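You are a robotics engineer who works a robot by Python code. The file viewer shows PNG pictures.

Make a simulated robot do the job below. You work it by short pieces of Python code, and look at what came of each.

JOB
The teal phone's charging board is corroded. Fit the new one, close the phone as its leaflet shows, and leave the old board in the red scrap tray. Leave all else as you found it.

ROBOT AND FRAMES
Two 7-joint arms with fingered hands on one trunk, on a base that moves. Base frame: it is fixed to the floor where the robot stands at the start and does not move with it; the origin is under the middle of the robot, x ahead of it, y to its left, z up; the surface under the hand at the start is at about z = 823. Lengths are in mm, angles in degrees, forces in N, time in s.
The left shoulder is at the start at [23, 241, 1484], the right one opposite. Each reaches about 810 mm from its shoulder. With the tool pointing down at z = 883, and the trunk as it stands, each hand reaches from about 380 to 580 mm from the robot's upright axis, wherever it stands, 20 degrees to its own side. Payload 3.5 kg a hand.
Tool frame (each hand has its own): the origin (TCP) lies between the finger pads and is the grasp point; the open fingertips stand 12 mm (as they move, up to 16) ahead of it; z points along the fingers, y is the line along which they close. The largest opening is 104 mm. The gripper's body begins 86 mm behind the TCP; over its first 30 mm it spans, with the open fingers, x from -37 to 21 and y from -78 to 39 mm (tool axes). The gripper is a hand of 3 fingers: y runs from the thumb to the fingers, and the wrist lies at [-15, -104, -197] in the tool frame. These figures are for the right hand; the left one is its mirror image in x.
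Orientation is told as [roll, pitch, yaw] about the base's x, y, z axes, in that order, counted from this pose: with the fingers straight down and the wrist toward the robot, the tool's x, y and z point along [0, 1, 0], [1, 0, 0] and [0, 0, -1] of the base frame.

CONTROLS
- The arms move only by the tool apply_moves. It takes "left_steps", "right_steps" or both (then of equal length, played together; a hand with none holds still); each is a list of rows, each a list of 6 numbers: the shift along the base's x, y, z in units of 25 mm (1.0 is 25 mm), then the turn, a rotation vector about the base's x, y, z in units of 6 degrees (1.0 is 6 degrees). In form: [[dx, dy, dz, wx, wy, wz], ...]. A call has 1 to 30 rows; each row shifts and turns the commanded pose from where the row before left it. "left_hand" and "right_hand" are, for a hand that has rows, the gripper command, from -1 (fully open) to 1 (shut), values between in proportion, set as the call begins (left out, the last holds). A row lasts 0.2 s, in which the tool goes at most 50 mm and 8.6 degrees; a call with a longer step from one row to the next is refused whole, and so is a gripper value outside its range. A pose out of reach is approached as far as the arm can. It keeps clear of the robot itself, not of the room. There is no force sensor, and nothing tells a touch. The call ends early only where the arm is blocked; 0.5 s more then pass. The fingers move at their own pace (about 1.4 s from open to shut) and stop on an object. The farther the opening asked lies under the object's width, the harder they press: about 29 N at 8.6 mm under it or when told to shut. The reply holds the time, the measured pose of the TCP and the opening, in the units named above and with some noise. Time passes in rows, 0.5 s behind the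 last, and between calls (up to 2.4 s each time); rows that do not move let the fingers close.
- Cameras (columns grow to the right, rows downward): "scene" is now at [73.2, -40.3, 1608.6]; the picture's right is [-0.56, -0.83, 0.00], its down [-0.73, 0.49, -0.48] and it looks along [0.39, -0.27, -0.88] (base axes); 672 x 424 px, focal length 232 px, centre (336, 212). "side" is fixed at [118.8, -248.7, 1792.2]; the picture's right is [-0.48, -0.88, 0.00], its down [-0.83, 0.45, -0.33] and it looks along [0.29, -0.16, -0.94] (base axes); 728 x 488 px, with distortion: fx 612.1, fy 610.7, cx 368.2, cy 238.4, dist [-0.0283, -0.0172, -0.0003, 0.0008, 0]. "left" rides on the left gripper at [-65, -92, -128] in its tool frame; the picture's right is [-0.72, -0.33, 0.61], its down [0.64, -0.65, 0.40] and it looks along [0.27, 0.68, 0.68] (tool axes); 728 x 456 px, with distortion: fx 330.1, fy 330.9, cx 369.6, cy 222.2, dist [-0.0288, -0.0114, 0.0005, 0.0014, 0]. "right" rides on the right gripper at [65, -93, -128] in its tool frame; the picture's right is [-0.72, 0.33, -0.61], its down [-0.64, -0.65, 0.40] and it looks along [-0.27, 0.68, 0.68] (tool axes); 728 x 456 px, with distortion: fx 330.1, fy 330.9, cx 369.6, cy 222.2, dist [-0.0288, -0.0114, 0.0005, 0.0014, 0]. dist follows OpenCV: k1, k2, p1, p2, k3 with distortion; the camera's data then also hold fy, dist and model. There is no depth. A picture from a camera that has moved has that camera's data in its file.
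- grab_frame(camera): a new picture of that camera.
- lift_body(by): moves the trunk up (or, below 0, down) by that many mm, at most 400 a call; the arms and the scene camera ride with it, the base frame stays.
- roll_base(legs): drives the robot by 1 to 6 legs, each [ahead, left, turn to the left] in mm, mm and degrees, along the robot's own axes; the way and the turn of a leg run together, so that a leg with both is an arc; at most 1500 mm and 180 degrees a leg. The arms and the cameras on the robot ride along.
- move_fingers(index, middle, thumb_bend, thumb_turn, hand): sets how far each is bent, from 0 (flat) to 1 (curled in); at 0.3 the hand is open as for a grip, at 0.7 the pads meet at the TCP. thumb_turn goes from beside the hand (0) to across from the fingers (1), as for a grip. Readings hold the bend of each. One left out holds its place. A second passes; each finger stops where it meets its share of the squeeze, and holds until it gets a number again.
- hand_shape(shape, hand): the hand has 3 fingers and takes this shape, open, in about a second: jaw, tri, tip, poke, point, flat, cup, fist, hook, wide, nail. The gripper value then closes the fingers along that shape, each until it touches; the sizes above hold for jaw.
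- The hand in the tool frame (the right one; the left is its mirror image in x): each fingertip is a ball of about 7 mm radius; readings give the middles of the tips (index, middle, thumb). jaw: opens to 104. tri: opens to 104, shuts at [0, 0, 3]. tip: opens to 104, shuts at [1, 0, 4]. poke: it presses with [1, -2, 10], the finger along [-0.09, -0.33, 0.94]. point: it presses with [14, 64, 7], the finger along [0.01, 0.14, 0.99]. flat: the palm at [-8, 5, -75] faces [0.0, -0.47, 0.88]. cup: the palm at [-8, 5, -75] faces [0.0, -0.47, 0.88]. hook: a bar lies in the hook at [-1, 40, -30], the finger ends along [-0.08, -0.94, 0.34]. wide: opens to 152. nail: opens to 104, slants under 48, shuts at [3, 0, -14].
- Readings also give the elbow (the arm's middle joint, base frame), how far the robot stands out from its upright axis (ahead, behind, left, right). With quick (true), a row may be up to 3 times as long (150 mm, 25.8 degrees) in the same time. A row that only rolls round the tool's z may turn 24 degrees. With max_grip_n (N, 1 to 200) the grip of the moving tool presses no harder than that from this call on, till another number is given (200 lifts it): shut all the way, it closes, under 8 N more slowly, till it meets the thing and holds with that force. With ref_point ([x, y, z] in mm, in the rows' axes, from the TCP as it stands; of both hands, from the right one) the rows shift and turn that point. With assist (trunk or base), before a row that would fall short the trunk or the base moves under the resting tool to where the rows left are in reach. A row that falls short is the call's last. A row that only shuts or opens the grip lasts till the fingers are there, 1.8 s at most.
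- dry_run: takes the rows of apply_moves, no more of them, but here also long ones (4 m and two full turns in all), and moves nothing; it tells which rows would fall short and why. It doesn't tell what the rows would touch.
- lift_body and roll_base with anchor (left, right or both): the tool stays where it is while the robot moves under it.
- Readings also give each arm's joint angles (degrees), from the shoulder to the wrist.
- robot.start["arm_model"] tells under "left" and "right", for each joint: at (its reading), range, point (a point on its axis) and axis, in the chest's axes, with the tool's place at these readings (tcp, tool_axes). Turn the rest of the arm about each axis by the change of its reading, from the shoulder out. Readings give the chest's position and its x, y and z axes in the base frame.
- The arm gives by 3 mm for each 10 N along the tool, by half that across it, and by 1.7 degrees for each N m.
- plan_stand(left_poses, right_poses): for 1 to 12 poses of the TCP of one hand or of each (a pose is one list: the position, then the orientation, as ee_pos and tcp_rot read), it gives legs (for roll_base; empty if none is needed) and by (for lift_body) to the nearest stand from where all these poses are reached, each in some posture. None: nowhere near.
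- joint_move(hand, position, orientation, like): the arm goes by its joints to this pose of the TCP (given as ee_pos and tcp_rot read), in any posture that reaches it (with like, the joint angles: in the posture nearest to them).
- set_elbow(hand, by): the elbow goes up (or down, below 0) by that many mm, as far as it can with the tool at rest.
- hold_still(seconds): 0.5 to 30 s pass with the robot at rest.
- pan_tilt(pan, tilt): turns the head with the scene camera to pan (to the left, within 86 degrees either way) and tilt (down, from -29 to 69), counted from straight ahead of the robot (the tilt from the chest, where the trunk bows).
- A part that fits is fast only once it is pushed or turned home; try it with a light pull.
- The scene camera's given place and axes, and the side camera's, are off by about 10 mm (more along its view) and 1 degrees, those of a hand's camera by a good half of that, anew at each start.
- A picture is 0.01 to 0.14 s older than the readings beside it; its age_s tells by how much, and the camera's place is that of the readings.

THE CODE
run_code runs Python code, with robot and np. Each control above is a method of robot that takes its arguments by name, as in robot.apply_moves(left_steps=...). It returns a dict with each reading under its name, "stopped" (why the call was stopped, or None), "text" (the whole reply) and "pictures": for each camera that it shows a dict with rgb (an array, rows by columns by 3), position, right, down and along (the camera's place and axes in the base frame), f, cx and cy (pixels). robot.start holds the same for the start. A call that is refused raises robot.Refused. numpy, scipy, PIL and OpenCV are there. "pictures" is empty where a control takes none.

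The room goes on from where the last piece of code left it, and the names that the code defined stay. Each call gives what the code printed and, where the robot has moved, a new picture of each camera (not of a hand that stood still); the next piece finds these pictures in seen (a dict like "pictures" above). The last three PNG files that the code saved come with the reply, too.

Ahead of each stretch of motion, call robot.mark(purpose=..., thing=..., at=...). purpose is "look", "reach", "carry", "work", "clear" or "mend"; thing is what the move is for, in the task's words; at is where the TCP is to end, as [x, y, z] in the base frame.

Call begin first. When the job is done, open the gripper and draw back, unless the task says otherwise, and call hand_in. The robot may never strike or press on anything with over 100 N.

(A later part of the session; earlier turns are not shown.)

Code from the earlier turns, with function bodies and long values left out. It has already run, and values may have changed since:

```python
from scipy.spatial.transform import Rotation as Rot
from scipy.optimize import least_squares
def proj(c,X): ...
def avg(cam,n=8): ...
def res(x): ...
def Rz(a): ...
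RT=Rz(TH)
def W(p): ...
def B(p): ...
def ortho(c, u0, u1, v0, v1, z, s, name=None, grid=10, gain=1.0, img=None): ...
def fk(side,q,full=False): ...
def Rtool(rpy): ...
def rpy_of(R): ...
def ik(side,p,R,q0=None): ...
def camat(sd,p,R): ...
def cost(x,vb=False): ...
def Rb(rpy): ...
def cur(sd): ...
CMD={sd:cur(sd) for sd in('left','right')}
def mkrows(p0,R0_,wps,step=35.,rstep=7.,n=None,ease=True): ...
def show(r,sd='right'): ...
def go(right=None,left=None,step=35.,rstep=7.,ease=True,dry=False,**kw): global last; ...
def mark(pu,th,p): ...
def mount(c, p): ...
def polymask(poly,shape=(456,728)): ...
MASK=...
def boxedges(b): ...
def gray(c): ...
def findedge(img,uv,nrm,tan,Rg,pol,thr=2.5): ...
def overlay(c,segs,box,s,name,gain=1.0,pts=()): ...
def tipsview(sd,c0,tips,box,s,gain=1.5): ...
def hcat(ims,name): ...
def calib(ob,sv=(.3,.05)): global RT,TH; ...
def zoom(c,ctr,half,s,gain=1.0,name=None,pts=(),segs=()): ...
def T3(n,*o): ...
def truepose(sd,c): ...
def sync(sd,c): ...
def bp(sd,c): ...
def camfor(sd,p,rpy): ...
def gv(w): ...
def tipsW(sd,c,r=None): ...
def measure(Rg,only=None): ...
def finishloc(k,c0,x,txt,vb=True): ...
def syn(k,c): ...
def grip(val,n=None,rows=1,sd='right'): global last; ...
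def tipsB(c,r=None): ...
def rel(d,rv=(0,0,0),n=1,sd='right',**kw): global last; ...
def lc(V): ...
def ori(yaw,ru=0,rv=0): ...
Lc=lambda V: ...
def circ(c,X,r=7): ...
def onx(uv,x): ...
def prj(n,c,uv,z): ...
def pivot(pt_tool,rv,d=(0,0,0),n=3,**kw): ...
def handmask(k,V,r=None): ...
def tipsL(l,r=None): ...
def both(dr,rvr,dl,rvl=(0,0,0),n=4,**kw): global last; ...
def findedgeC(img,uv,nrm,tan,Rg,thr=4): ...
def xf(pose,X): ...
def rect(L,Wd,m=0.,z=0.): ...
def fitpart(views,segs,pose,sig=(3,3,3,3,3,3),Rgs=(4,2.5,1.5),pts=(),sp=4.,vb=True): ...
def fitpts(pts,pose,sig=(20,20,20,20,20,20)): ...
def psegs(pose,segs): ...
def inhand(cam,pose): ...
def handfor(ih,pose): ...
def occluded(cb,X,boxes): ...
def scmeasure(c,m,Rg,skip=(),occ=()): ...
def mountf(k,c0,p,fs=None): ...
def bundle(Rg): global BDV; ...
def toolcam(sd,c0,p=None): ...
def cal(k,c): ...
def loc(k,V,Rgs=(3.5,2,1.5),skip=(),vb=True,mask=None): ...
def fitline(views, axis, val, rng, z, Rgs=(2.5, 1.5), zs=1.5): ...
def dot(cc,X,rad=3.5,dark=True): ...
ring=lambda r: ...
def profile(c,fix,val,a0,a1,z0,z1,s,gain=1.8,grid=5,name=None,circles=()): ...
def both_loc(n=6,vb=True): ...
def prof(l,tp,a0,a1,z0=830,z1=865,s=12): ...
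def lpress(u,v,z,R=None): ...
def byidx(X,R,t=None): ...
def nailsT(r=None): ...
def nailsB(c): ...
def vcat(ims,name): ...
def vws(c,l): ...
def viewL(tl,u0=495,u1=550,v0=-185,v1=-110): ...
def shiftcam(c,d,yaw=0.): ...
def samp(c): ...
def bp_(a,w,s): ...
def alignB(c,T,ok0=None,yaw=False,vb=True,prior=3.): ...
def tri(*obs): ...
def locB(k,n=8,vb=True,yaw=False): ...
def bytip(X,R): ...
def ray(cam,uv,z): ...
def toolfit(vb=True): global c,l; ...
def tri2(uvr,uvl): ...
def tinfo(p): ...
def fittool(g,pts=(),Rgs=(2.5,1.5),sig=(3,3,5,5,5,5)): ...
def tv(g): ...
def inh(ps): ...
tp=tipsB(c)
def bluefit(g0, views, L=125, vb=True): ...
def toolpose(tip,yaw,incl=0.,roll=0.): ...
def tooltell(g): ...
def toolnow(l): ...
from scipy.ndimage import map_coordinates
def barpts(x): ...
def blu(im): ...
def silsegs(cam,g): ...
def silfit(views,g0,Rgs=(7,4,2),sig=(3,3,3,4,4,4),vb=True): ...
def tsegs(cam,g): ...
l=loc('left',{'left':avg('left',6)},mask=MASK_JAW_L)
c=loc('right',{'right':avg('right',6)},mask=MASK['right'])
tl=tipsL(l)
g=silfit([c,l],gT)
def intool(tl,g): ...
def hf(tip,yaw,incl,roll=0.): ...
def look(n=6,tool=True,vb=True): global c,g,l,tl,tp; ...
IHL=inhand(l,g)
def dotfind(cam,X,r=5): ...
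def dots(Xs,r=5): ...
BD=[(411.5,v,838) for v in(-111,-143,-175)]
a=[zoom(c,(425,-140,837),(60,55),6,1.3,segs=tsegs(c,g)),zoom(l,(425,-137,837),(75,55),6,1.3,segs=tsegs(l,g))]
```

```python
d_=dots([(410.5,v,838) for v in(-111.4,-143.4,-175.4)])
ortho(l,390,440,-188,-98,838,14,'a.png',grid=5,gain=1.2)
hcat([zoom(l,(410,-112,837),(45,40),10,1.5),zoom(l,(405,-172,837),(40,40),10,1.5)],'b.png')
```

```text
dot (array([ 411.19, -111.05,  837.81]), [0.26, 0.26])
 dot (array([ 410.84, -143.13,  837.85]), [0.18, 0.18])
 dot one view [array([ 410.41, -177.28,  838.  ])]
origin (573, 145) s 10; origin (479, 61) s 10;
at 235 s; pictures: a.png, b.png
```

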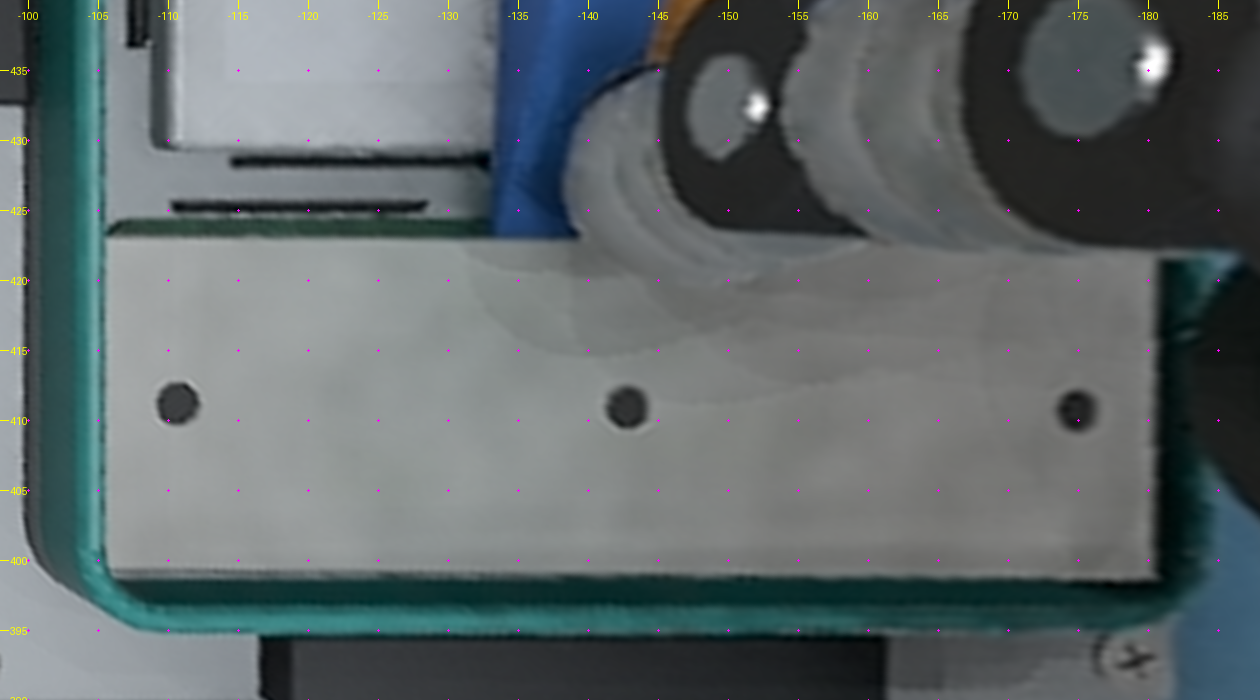

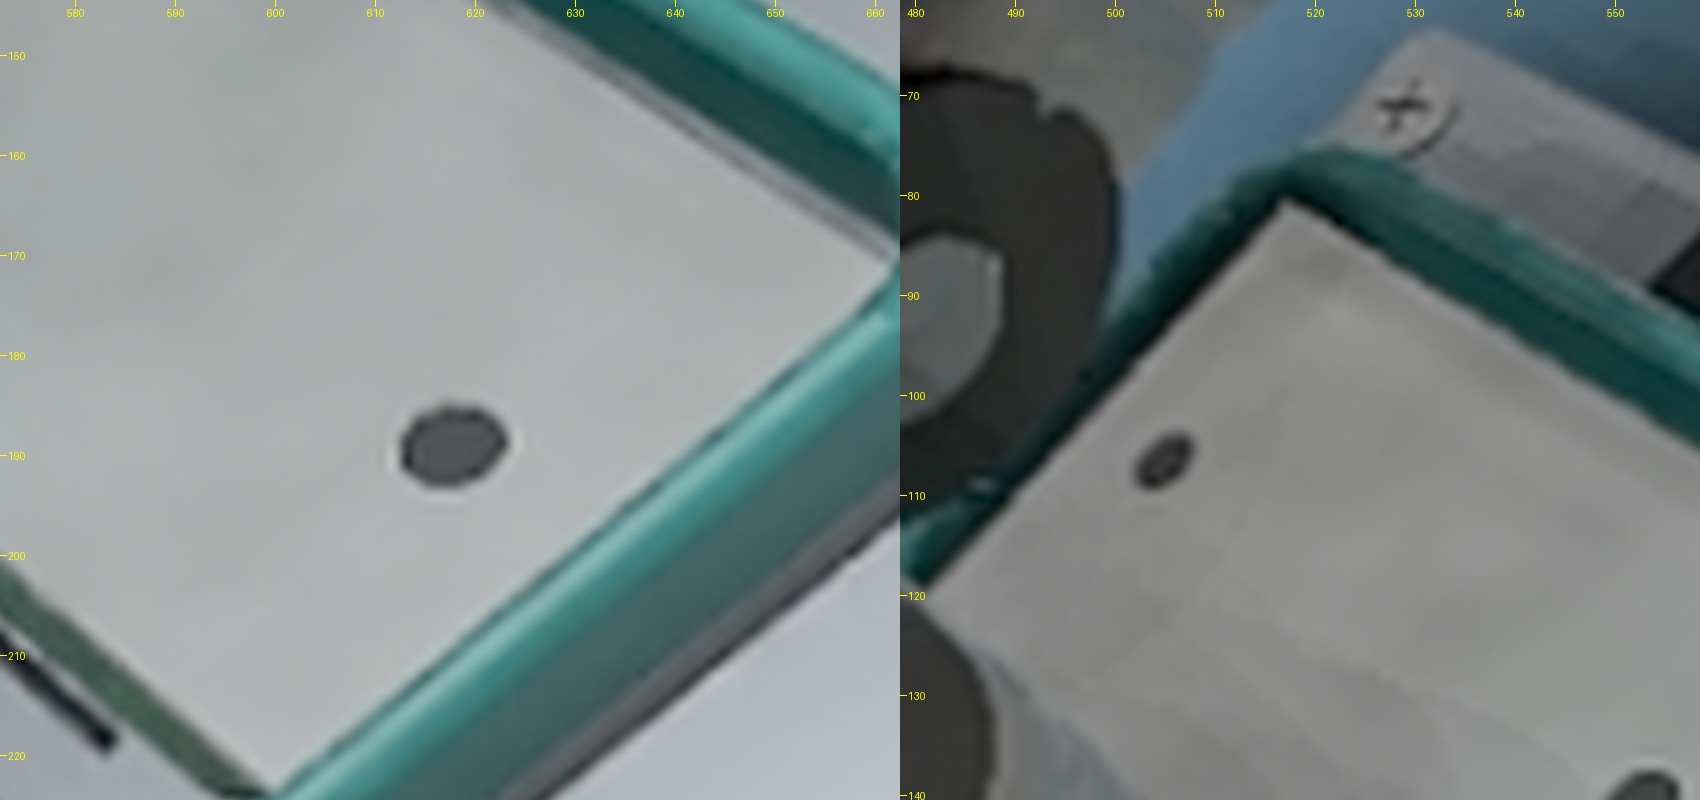

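```python
lb=locB('left'); print('phone shift',l['tcp']-lb['tcp'])
syn('right',c)
mark('mend','bracket',(415,-175,893))
go(right=[(c['tcp']+[0,-3,14],c['Rt']),((415,-175,893),ori(0,0,-5))],step=25)
r=robot.hand_shape(shape='jaw',hand='right'); last=r
look()
a=[zoom(c,(425,-140,837),(80,70),5,1.3,segs=tsegs(c,g)),zoom(l,(425,-137,837),(85,70),5,1.3,segs=tsegs(l,g))]; hcat(a,'a.png')
dots([(411,v,838) for v in(-111.1,-143.1,-175.1)])
```

```text
batt fit d [-1.04  0.83  0.16 -0.  ] rms 0.20 used 0.55
left TCP [ 513.14 -139.98  853.23] [  9.25  -0.03 -89.64] -cmd [-1.06 -0.83 -0.08]
phone shift [ 0.63  0.05 -0.04]
right t 236.1 bench [ 415.16 -174.23  891.4 ] [ 0.1  -4.6   0.32] w 78.3 tips [[0.1, 47.3, 3.1], [-9.1, -4.1, -46.7], [0.5, -48.2, 3.0]] bend [0.39, 0.93, 0.4, 0.99] stop None []
right n 82 med 0.09 sd [0.16 0.18 0.18] TCP [ 414.96 -174.66  892.68] [-0.16 -4.63  0.25] -cmd [-0.04  0.34 -0.32]
left n 91 med 0.09 sd [0.18 0.11 0.14] TCP [ 513.94 -140.05  853.43] [  9.27  -0.06 -89.62] -cmd [-0.26 -0.91  0.12]
R idx [ 472.93 -168.81  893.85] th [ 355.84 -174.62  885.59]
sil n [81, 59] med 0.34 tool tip [ 422.72 -137.39  836.3 ] yaw 0.1 incl 5.5 roll -6.7
origin (193, 190) s 5; origin (451, 106) s 5;  dot (array([ 411.1, -110.8,  837.9]), [0.06, 0.06])
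 dot (array([ 410.77, -142.8 ,  838.02]), [0.04, 0.04])
 dot (array([ 410.45, -175.1 ,  839.06]), [0.65, 0.65])
at 237 s; pictures: scene, right, side, a.png
```

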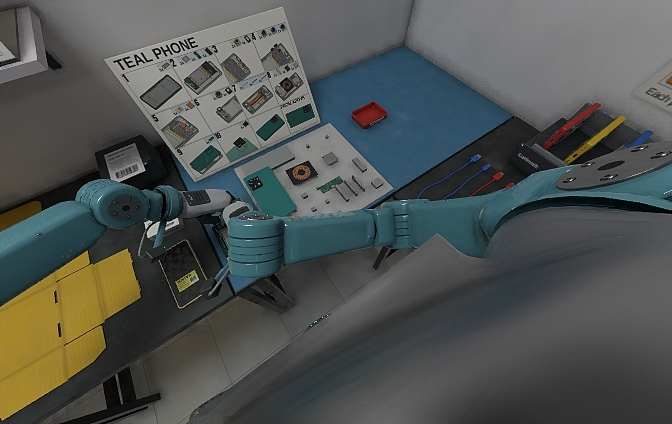

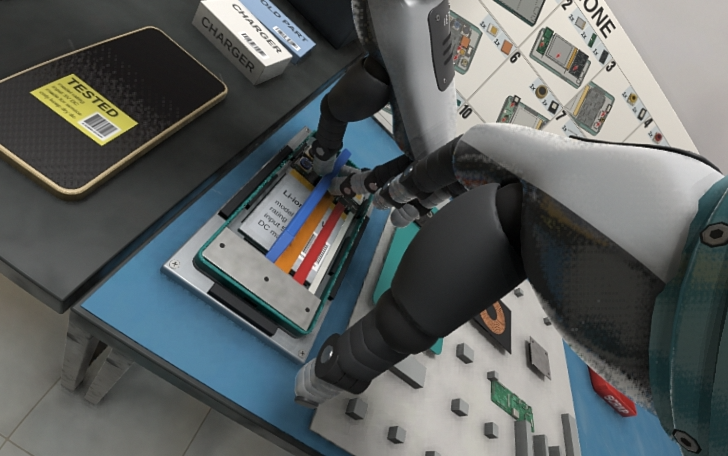

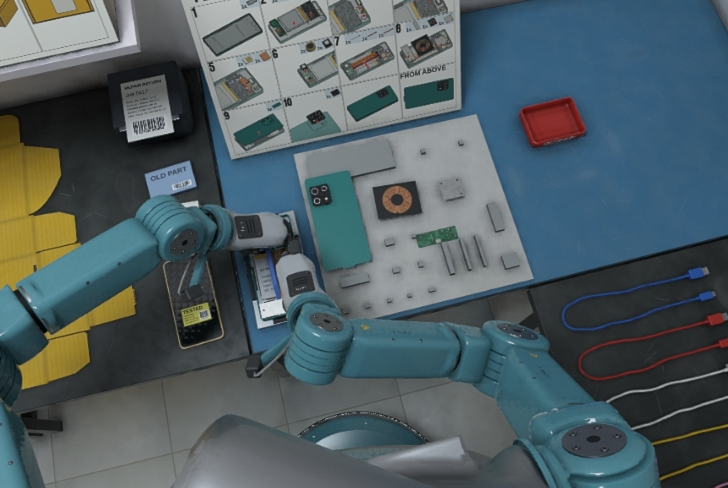

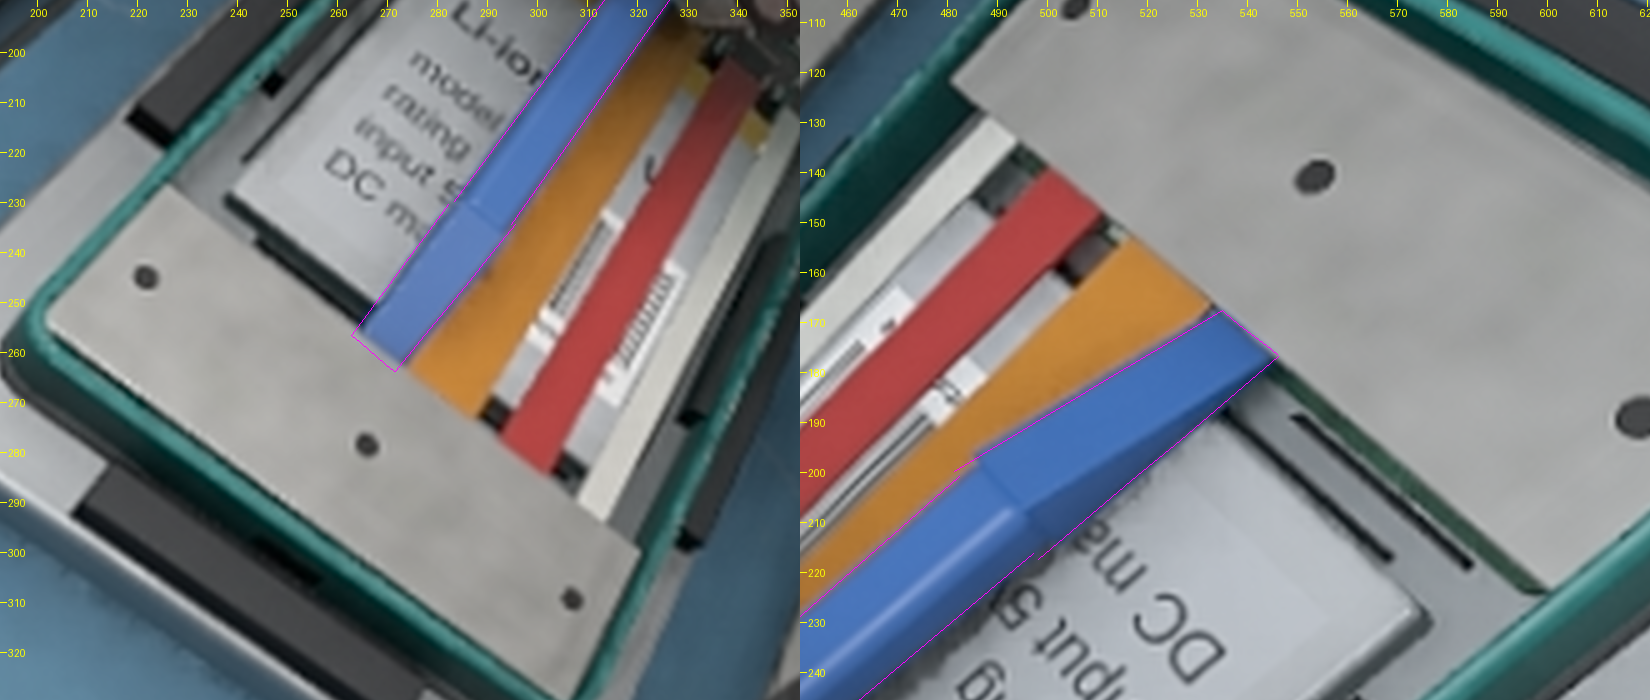

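```python
def silfit2(views,l,notip=False,Rgs=(5,3,2),st=.35,sr=3.,vb=True,xmin=0):
    g0=toolnow(l); R0_=Rot.from_rotvec(np.radians(g0[3:])).as_matrix(); gp=np.array([-95,0,3.5]); P0=g0[:3]+R0_@gp
    def pose(x): R=R0_@Rot.from_rotvec(np.radians(x[3:])).as_matrix(); return np.r_[P0+R0_@x[:3]-R@gp,np.degrees(Rot.from_matrix(R).as_rotvec())]
    x=np.zeros(6); BL=[blu(v['fl']) for v in views]
    for Rg in Rgs:
        ob=[]; g=pose(x)
        for cam,bl in zip(views,BL):
            X=[];uv=[];nr=[]
            for a,e,ctr in silsegs(cam,g):
                L=np.linalg.norm(e-a)
                for t in np.linspace(.15,.85,4) if L<9 else np.linspace(2/L,1-2/L,int(L/3)):
                    p=a+(e-a)*t
                    if notip and p[0]>-notip: continue
                    q=proj(cam,W(xf(g,[p,p+(e-a)/L*.5]))); tan=q[1]-q[0]; tan/=np.linalg.norm(tan); n_=np.array([-tan[1],tan[0]])
                    if n_@(q[0]-ctr)<0: n_=-n_
                    if not(9<q[0,0]<719 and 9<q[0,1]<447): continue
                    s=np.arange(-Rg-2,Rg+2.01,.25); P=q[0]+s[:,None]*n_; b=map_coordinates(bl,[P[:,1],P[:,0]],order=1)
                    d=(b[:-8]-b[8:]); k=np.argmax(d*np.exp(-.5*(s[4:-4]/(1.5*Rg))**2))
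                    if d[k]<.14 or b[k]<.36 or k in(0,len(d)-1): continue
                    f=findedgeC(cam['fl'],q[0]+n_*s[k+4],n_,tan,1.2)
                    X.append(p); uv.append(q[0]+n_*(s[k+4]+(f[0] if f else 0))); nr.append(n_)
            if X: ob.append((cam,np.array(X),np.array(uv),np.array(nr)))
        def f(x):
            g=pose(x); r=np.concatenate([((proj(c_,W(xf(g,X)))-uv)*nr).sum(1)/.4 for c_,X,uv,nr in ob])
            return np.r_[np.sign(r)*np.sqrt(np.log1p(r*r/2)*2),x[:3]/st,x[3]/1.,x[4:]/sr]
        s=least_squares(f,x); x=s.x
    g=pose(x)
    if vb: print('sil n',[len(o[1]) for o in ob],'med %.2f'%(np.median(np.abs(s.fun[:-6]))*.4),'x',x.round(2),end=' '); tooltell(g)
    return g
def look(n=6,tool=True,vb=False,notip=False,maskr=None):
    global c,l,tp,tl,g
    V={k:avg(k,n) for k in('right','left')}
    c=loc('right',V,vb=vb,mask=handmask('right',V)); l=loc('left',V,vb=vb,mask=MASK['left']); tp=tipsB(c); tl=tipsL(l)
    print('R',c['tcp'],'idx',tp[0],'th',tp[2],'| L',l['tcp'],'-cmd',l['tcp']-B(CMD['left'][0]))
    if tool: g=silfit2([c,l],l,notip=notip)
def tv2(ctr,s=6,hr=(60,55),hl=(75,55),name='a.png',gain=1.3,tool=True):
    hcat([zoom(c,ctr,hr,s,gain,segs=tsegs(c,g) if tool else ()),zoom(l,ctr,hl,s,gain,segs=tsegs(l,g) if tool else ())],name)
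g=silfit2([c,l],l,notip=8)
mark('work','bracket',l['tcp']+[-9,-5.7,2.5])
rel((-9.5,0,-1.1),n=3,sd='left')
look(notip=14); dots([(409,v,838.5) for v in(-111.1,-143.1)]); tv2((415,-140,838))
```

```text
sil n [75, 50] med 0.31 x [ 0.09 -0.35  0.15 -0.67 -0.81  0.25] tool tip [ 420.73 -137.48  835.56] yaw 0.3 incl 6.3 roll -7.2
left t 238.4 bench [ 506.81 -139.44  852.5 ] [  9.2   -0.1  -89.68] w 2.0 tips [[-6.3, 5.5, 3.8], [10.6, 5.7, 4.1], [-0.5, -11.7, 2.8]] bend [0.7, 0.7, 0.66, 1.0] stop None []
R [ 414.97 -174.67  892.65] idx [ 472.94 -168.82  893.81] th [ 355.67 -174.94  886.44] | L [ 505.86 -139.66  852.47] -cmd [ 1.16 -0.52  0.26]
sil n [71, 48] med 0.32 x [-0.17 -0.38  0.09 -0.97 -0.81  0.43] tool tip [ 412.91 -137.2   834.58] yaw 0.4 incl 6.3 roll -7.4
 dot (array([ 409.08, -110.96,  838.26]), [0.06, 0.06])
 dot (array([ 409.06, -143.04,  838.32]), [0.03, 0.03])
origin (206, 216) s 6; origin (457, 111) s 6;
at 238 s; pictures: scene, left, side, a.png
```

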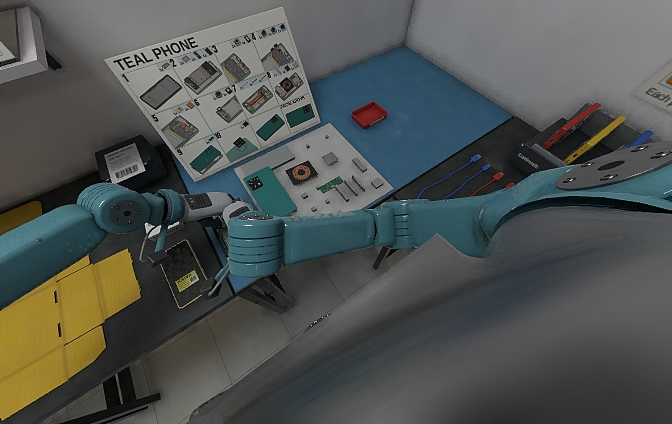

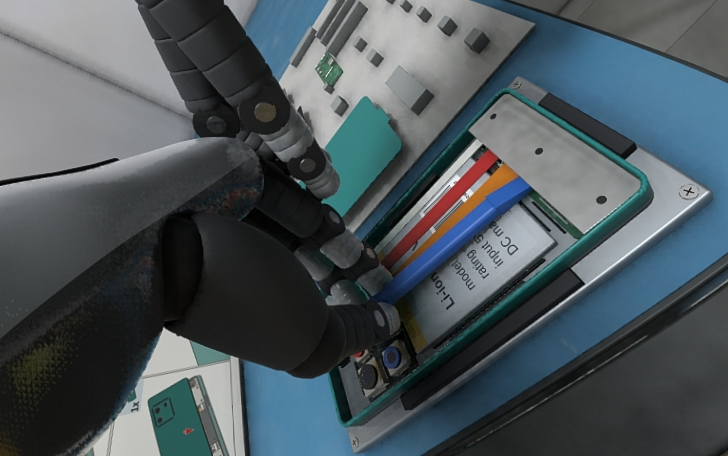

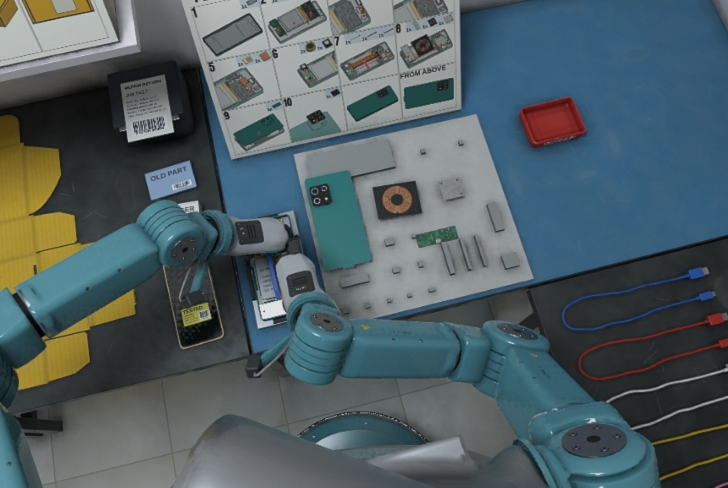

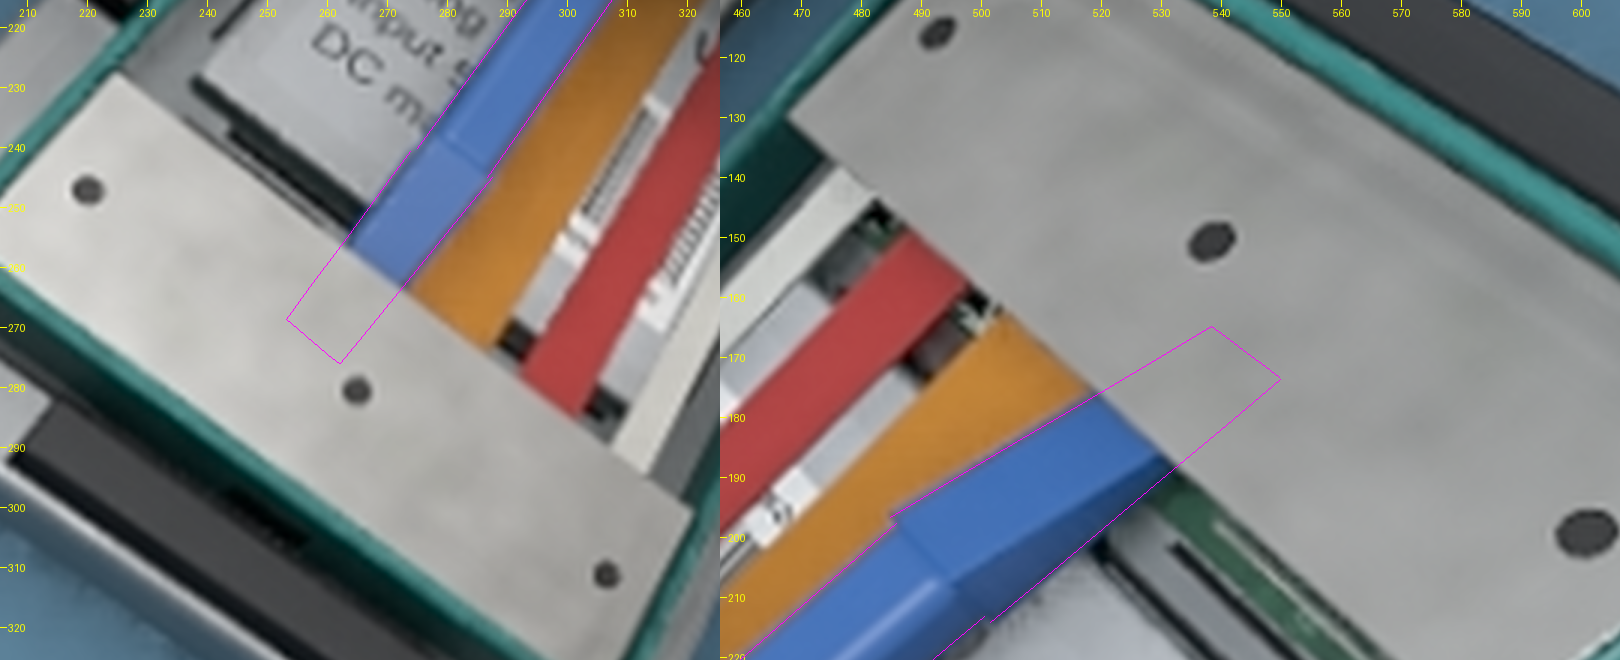

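```python
p,R=CMD['left']; p=B(p); R=RT.T@R; pr=B(CMD['right'][0]); Rr=RT.T@CMD['right'][1]
go(left=[(p+[-2.5,0,3.8],R),(p+[-3,-5.6,4.0],R)],right=[(pr+[-4,0,0],Rr)],step=2.5,ease=False,right_hand=gv(48))
look(notip=16); dots([(408.6,v,840.5) for v in(-111.1,-143.1)],6); tv2((415,-140,838))
```

```text
right t 239.9 bench [ 411.09 -173.34  892.7 ] [ 0.   -4.6   0.32] w 48.3 tips [[6.4, 30.1, 3.7], [-10.9, 30.5, 3.4], [-0.3, -33.0, 3.0]] bend [0.52, 0.52, 0.52, 1.0] stop None []
left t 239.9 bench [ 502.11 -145.13  855.1 ] [  9.3    0.   -89.78] w 2.0 tips [[-6.3, 5.5, 3.8], [10.6, 5.7, 4.1], [-1.3, -11.7, 3.2]] bend [0.7, 0.7, 0.66, 1.0] stop None []
R [ 411.28 -173.98  892.95] idx [ 441.56 -167.47  891.68] th [ 378.63 -174.42  887.29] | L [ 502.86 -145.    856.43] -cmd [ 1.16 -0.26  0.22]
sil n [73, 44] med 0.34 x [-0.06 -0.37  0.08 -1.43  0.46  1.  ] tool tip [ 410.15 -143.26  836.39] yaw 0.8 incl 7.6 roll -7.8
 dot (array([ 408.63, -111.47,  839.45]), [0.12, 0.12])
 dot (array([ 408.6 , -143.57,  839.39]), [0.07, 0.07])
origin (209, 212) s 6; origin (464, 128) s 6;
at 240 s; pictures: scene, right, left, side, a.png
```

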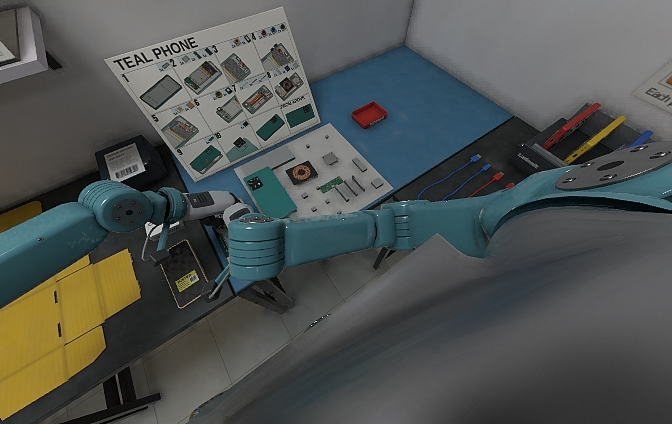

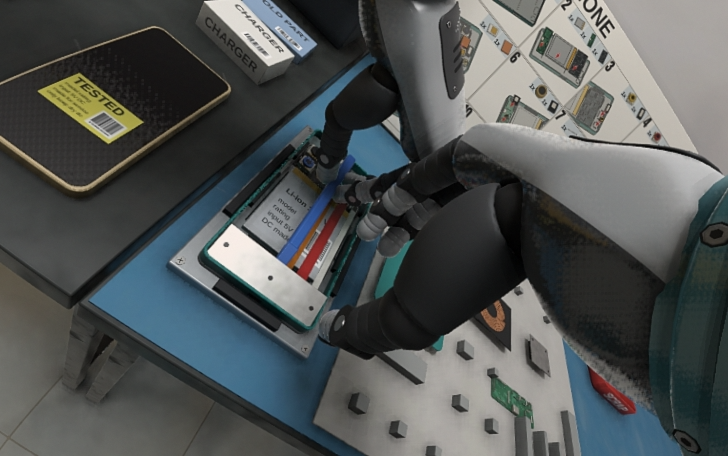

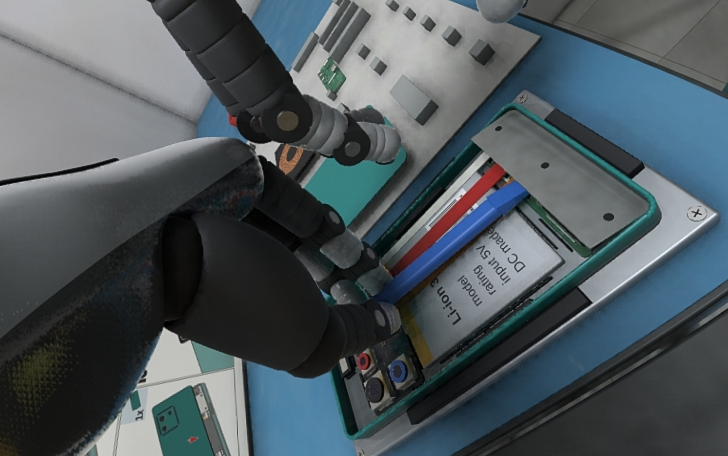

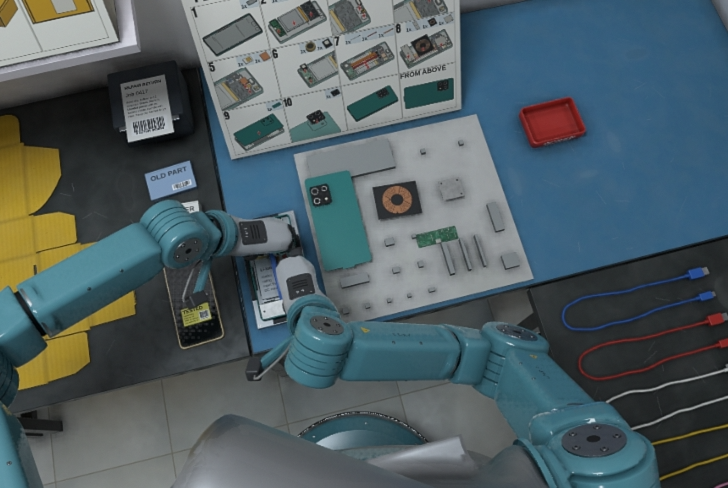

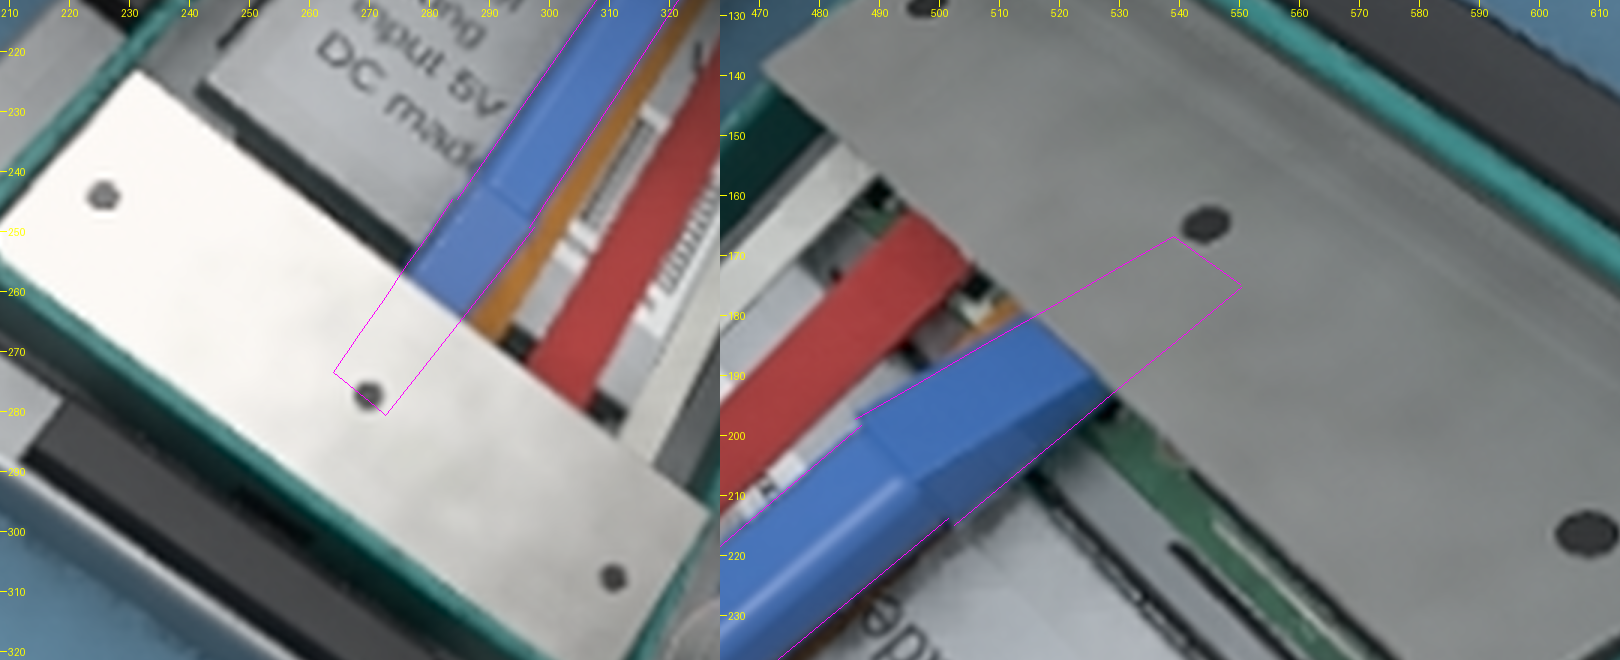

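```python
both((-18,-6,0),(0,0,0),(-10,-.2,-.2),n=4)
look(notip=26); dots([(408,v,841.5) for v in(-111.4,-143.5)],6); tv2((412,-140,840))
```

```text
right t 241.2 bench [ 392.71 -178.51  893.1 ] [ 0.   -4.6   0.32] w 47.8 tips [[6.4, 30.1, 3.7], [-10.9, 30.5, 3.4], [0.6, -32.1, 3.6]] bend [0.52, 0.52, 0.52, 1.0] stop None []
left t 241.2 bench [ 492.83 -144.06  854.7 ] [  9.3   -0.1  -89.68] w 2.0 tips [[-6.3, 5.5, 3.8], [10.6, 5.7, 4.1], [-1.3, -11.7, 3.2]] bend [0.7, 0.7, 0.66, 1.0] stop None []
R [ 392.63 -179.72  893.44] idx [ 422.9  -173.19  892.17] th [ 360.92 -179.28  887.27] | L [ 493.19 -144.87  856.13] -cmd [1.49 0.08 0.13]
sil n [69, 37] med 0.33 x [-0.39 -0.6   0.29 -1.38  0.94  1.37] tool tip [ 400.96 -143.45  835.41] yaw 1.1 incl 8.2 roll -7.7
 dot (array([ 407.2 , -111.34,  842.11]), [0.01, 0.01])
 dot (array([ 407.22, -143.58,  841.92]), [0.06, 0.06])
origin (215, 188) s 6; origin (449, 138) s 6;
at 241 s; pictures: scene, right, left, side, a.png
```

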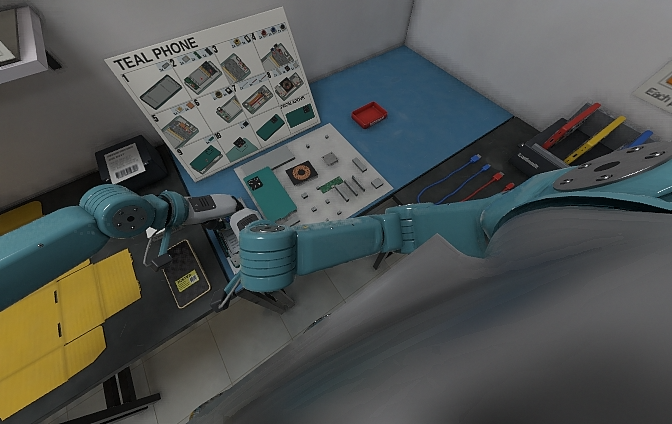

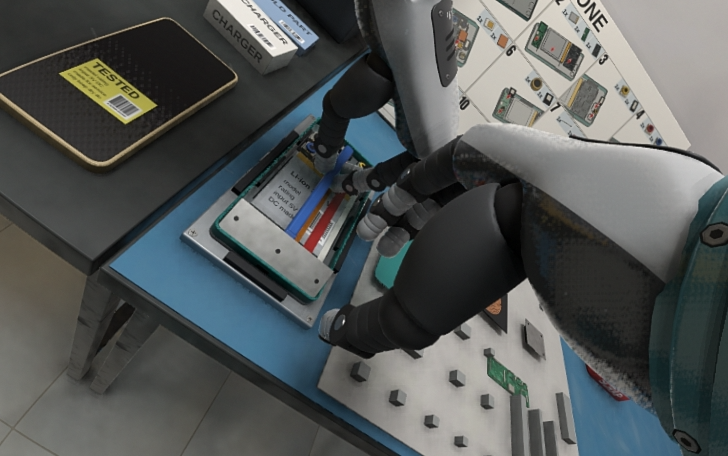

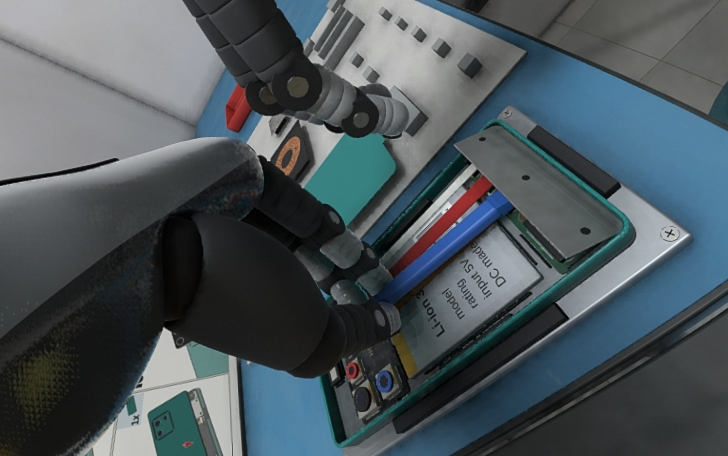

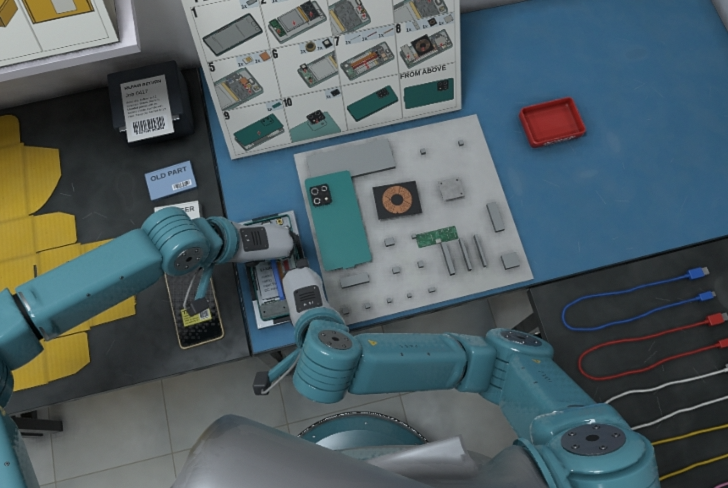

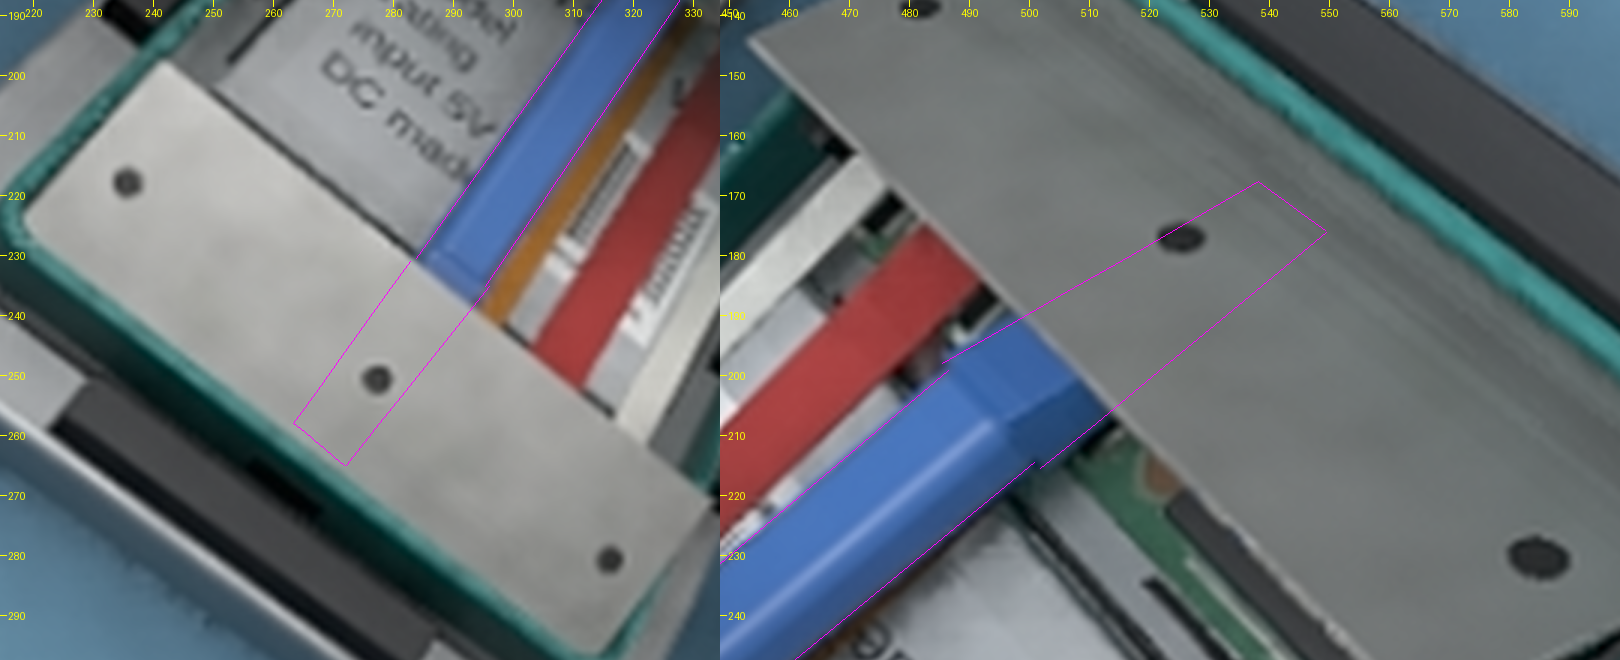

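```python
print(tri2((334,270.5),(453,144.5)))
hcat([zoom(c,(409,-110,842),(25,25),14,1.2),zoom(l,(409,-110,842),(45,40),9,1.3)],'a.png')
hcat([zoom(c,(409,-176,842),(25,25),14,1.2),zoom(l,(409,-176,842),(45,40),9,1.3)],'b.png')
BRS=rect(24,74.5,2)
BDOT=[(0,32.1,0),(0,0,0),(0,-32.1,0)]
for tl_ in(13,25):
    p0=np.r_[407.2,-143.55,842,0,-tl_,0]
    pts=[(cam,X,np.array(dotfind(cam,xf(p0,X),5))) for cam in(c,l) for X in BDOT if dotfind(cam,xf(p0,X),5)]
    bp=fitpart([(c,None),(l,None)],[BRS[1]],p0,sig=(2,2,2,3,10,3),Rgs=(5,2.5,1.5),pts=pts)
hcat([zoom(c,(409,-143,842),(70,60),6,1.2,segs=psegs(bp,BRS)),zoom(l,(409,-143,842),(100,80),4,1.3,segs=psegs(bp,BRS))],'c.png')
```

```text
(array([ 417.82, -181.16,  848.4 ]), [0.23, 0.23])
origin (210, 190) s 14; origin (539, 197) s 9; origin (293, 254) s 14; origin (434, 101) s 9; pose [ 407.22 -143.48  842.12    0.02  -28.8     0.05] n [17, 18] med 0.09 sd [0.09 0.12 0.18 0.24 1.   0.07]
pose [ 407.23 -143.48  842.1     0.02  -28.92    0.05] n [17, 18] med 0.09 sd [0.09 0.12 0.18 0.24 1.   0.07]
origin (208, 188) s 6; origin (423, 101) s 4;
at 241 s; pictures: a.png, b.png, c.png
```

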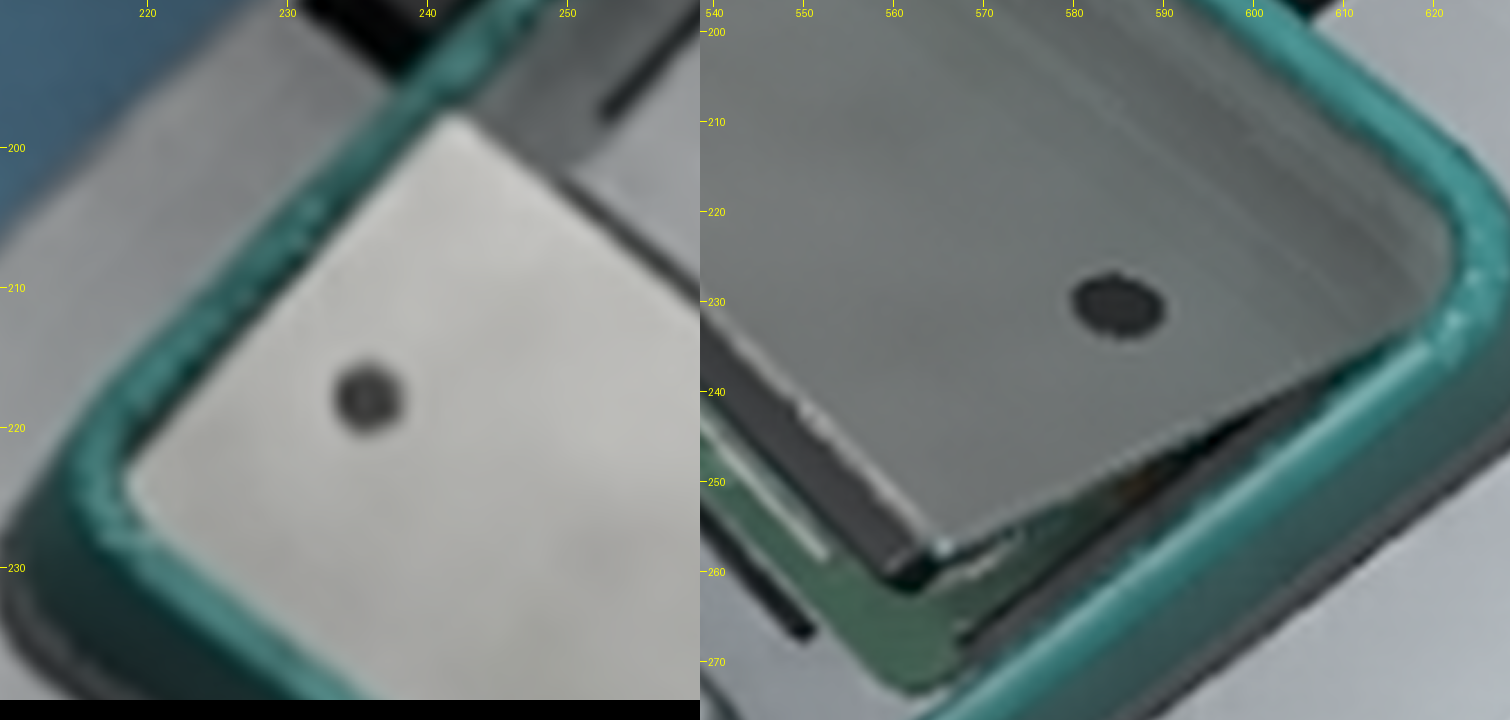

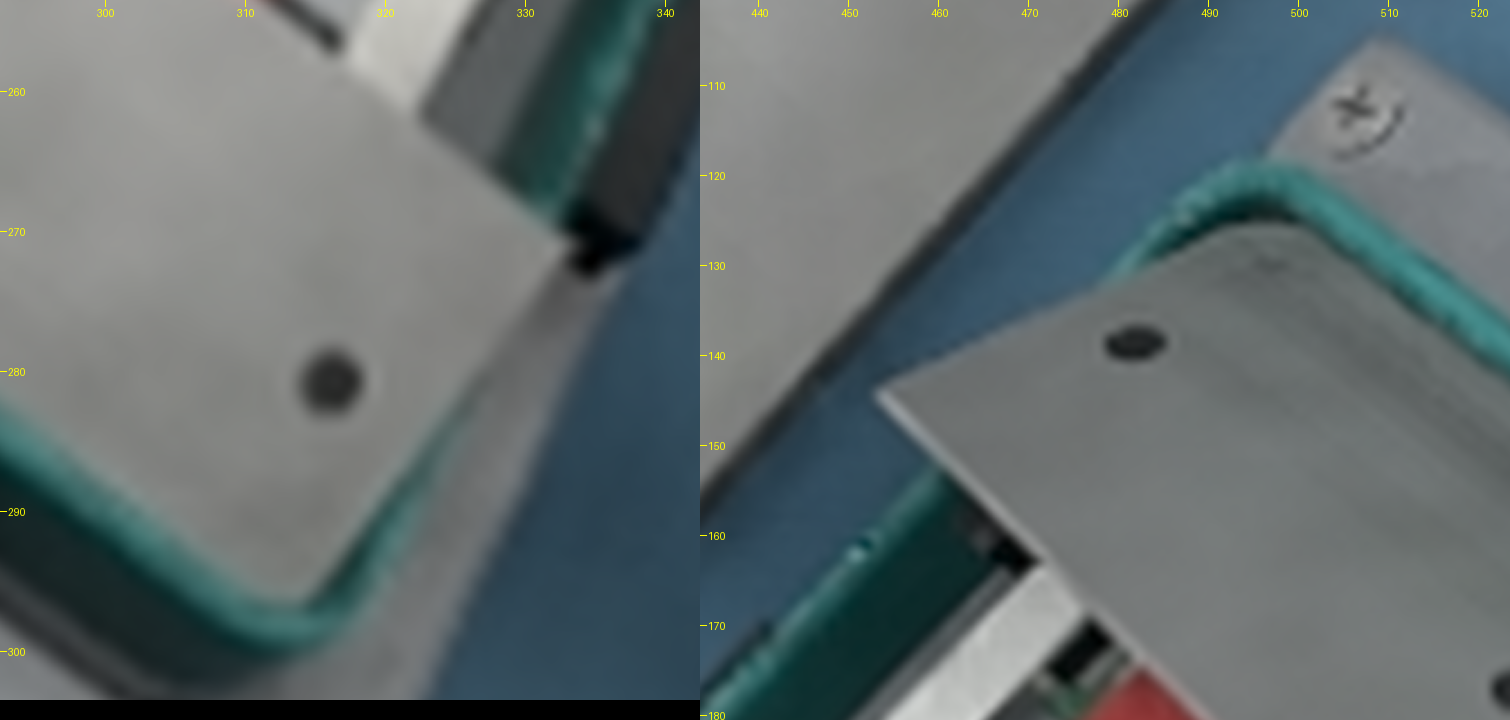

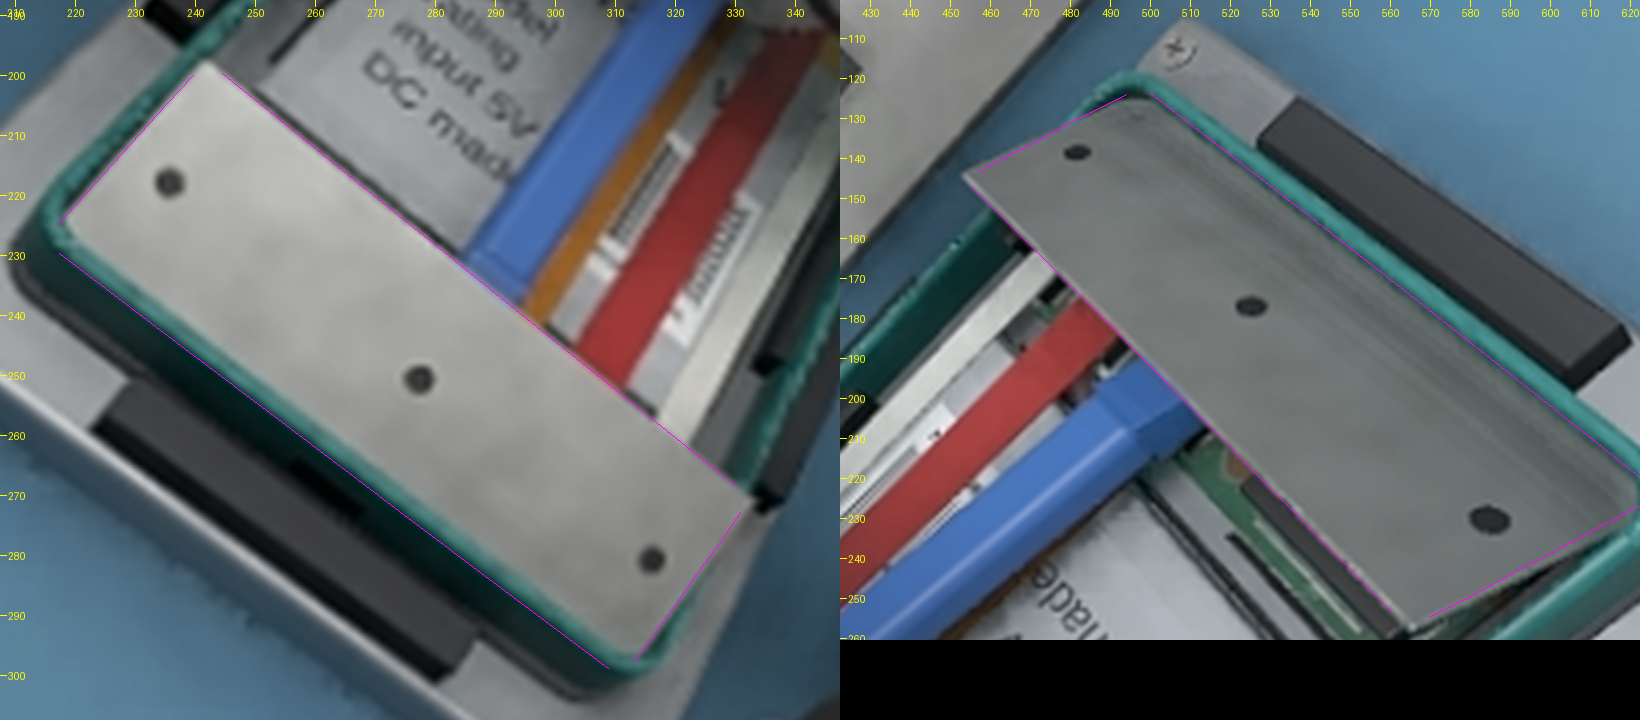

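```python
def tmove(dtip,dincl=0.,dyaw=0.,n=3,**kw):
    # move left hand so that the tool tip shifts by dtip and the tool tilts about its tip
    p,R=CMD['left']; p=B(p); R=RT.T@R; tip=p+R@IHL[0]; a=R@IHL[1][:,1]
    dR=Rot.from_rotvec([0,0,np.radians(dyaw)])*Rot.from_rotvec(np.radians(dincl)*a); Rn=dR.as_matrix()@R
    pn=tip+np.array(dtip)-Rn@IHL[0]; return rel(pn-p,np.degrees(dR.as_rotvec()),n,sd='left',**kw)
def brfit(p0,sig=(3,2,3,5,10,3),r=6):
    p0=np.array(p0,float)
    pts=[(cam,X,np.array(dotfind(cam,xf(p0,X),r))) for cam in(c,l) for X in BDOT if dotfind(cam,xf(p0,X),r)]
    return fitpart([(c,None),(l,None)],[BRS[1]],p0,sig=sig,Rgs=(5,2.5,1.5),pts=pts)
tmove((5,0,2.5),-2.5,n=3)
look(notip=26); tv2((412,-140,840),s=4,hr=(90,80),hl=(110,80))
```

```text
left t 242.2 bench [ 498.56 -144.62  853.3 ] [  7.    -0.1  -89.78] w 2.0 tips [[-6.3, 5.5, 3.8], [10.6, 5.7, 4.1], [-1.3, -11.7, 3.2]] bend [0.7, 0.7, 0.66, 1.0] stop None []
R [ 392.62 -179.77  893.36] idx [ 422.88 -173.22  892.06] th [ 360.9  -179.33  887.2 ] | L [ 498.66 -144.14  853.92] -cmd [ 1.22  0.33 -0.54]
sil n [66, 36] med 0.30 x [-0.1  -0.66  0.21 -1.07  0.92  1.37] tool tip [ 405.38 -142.61  836.91] yaw 1.1 incl 5.8 roll -7.4
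origin (185, 163) s 4; origin (423, 104) s 4;
at 242 s; pictures: scene, left, side, a.png
```

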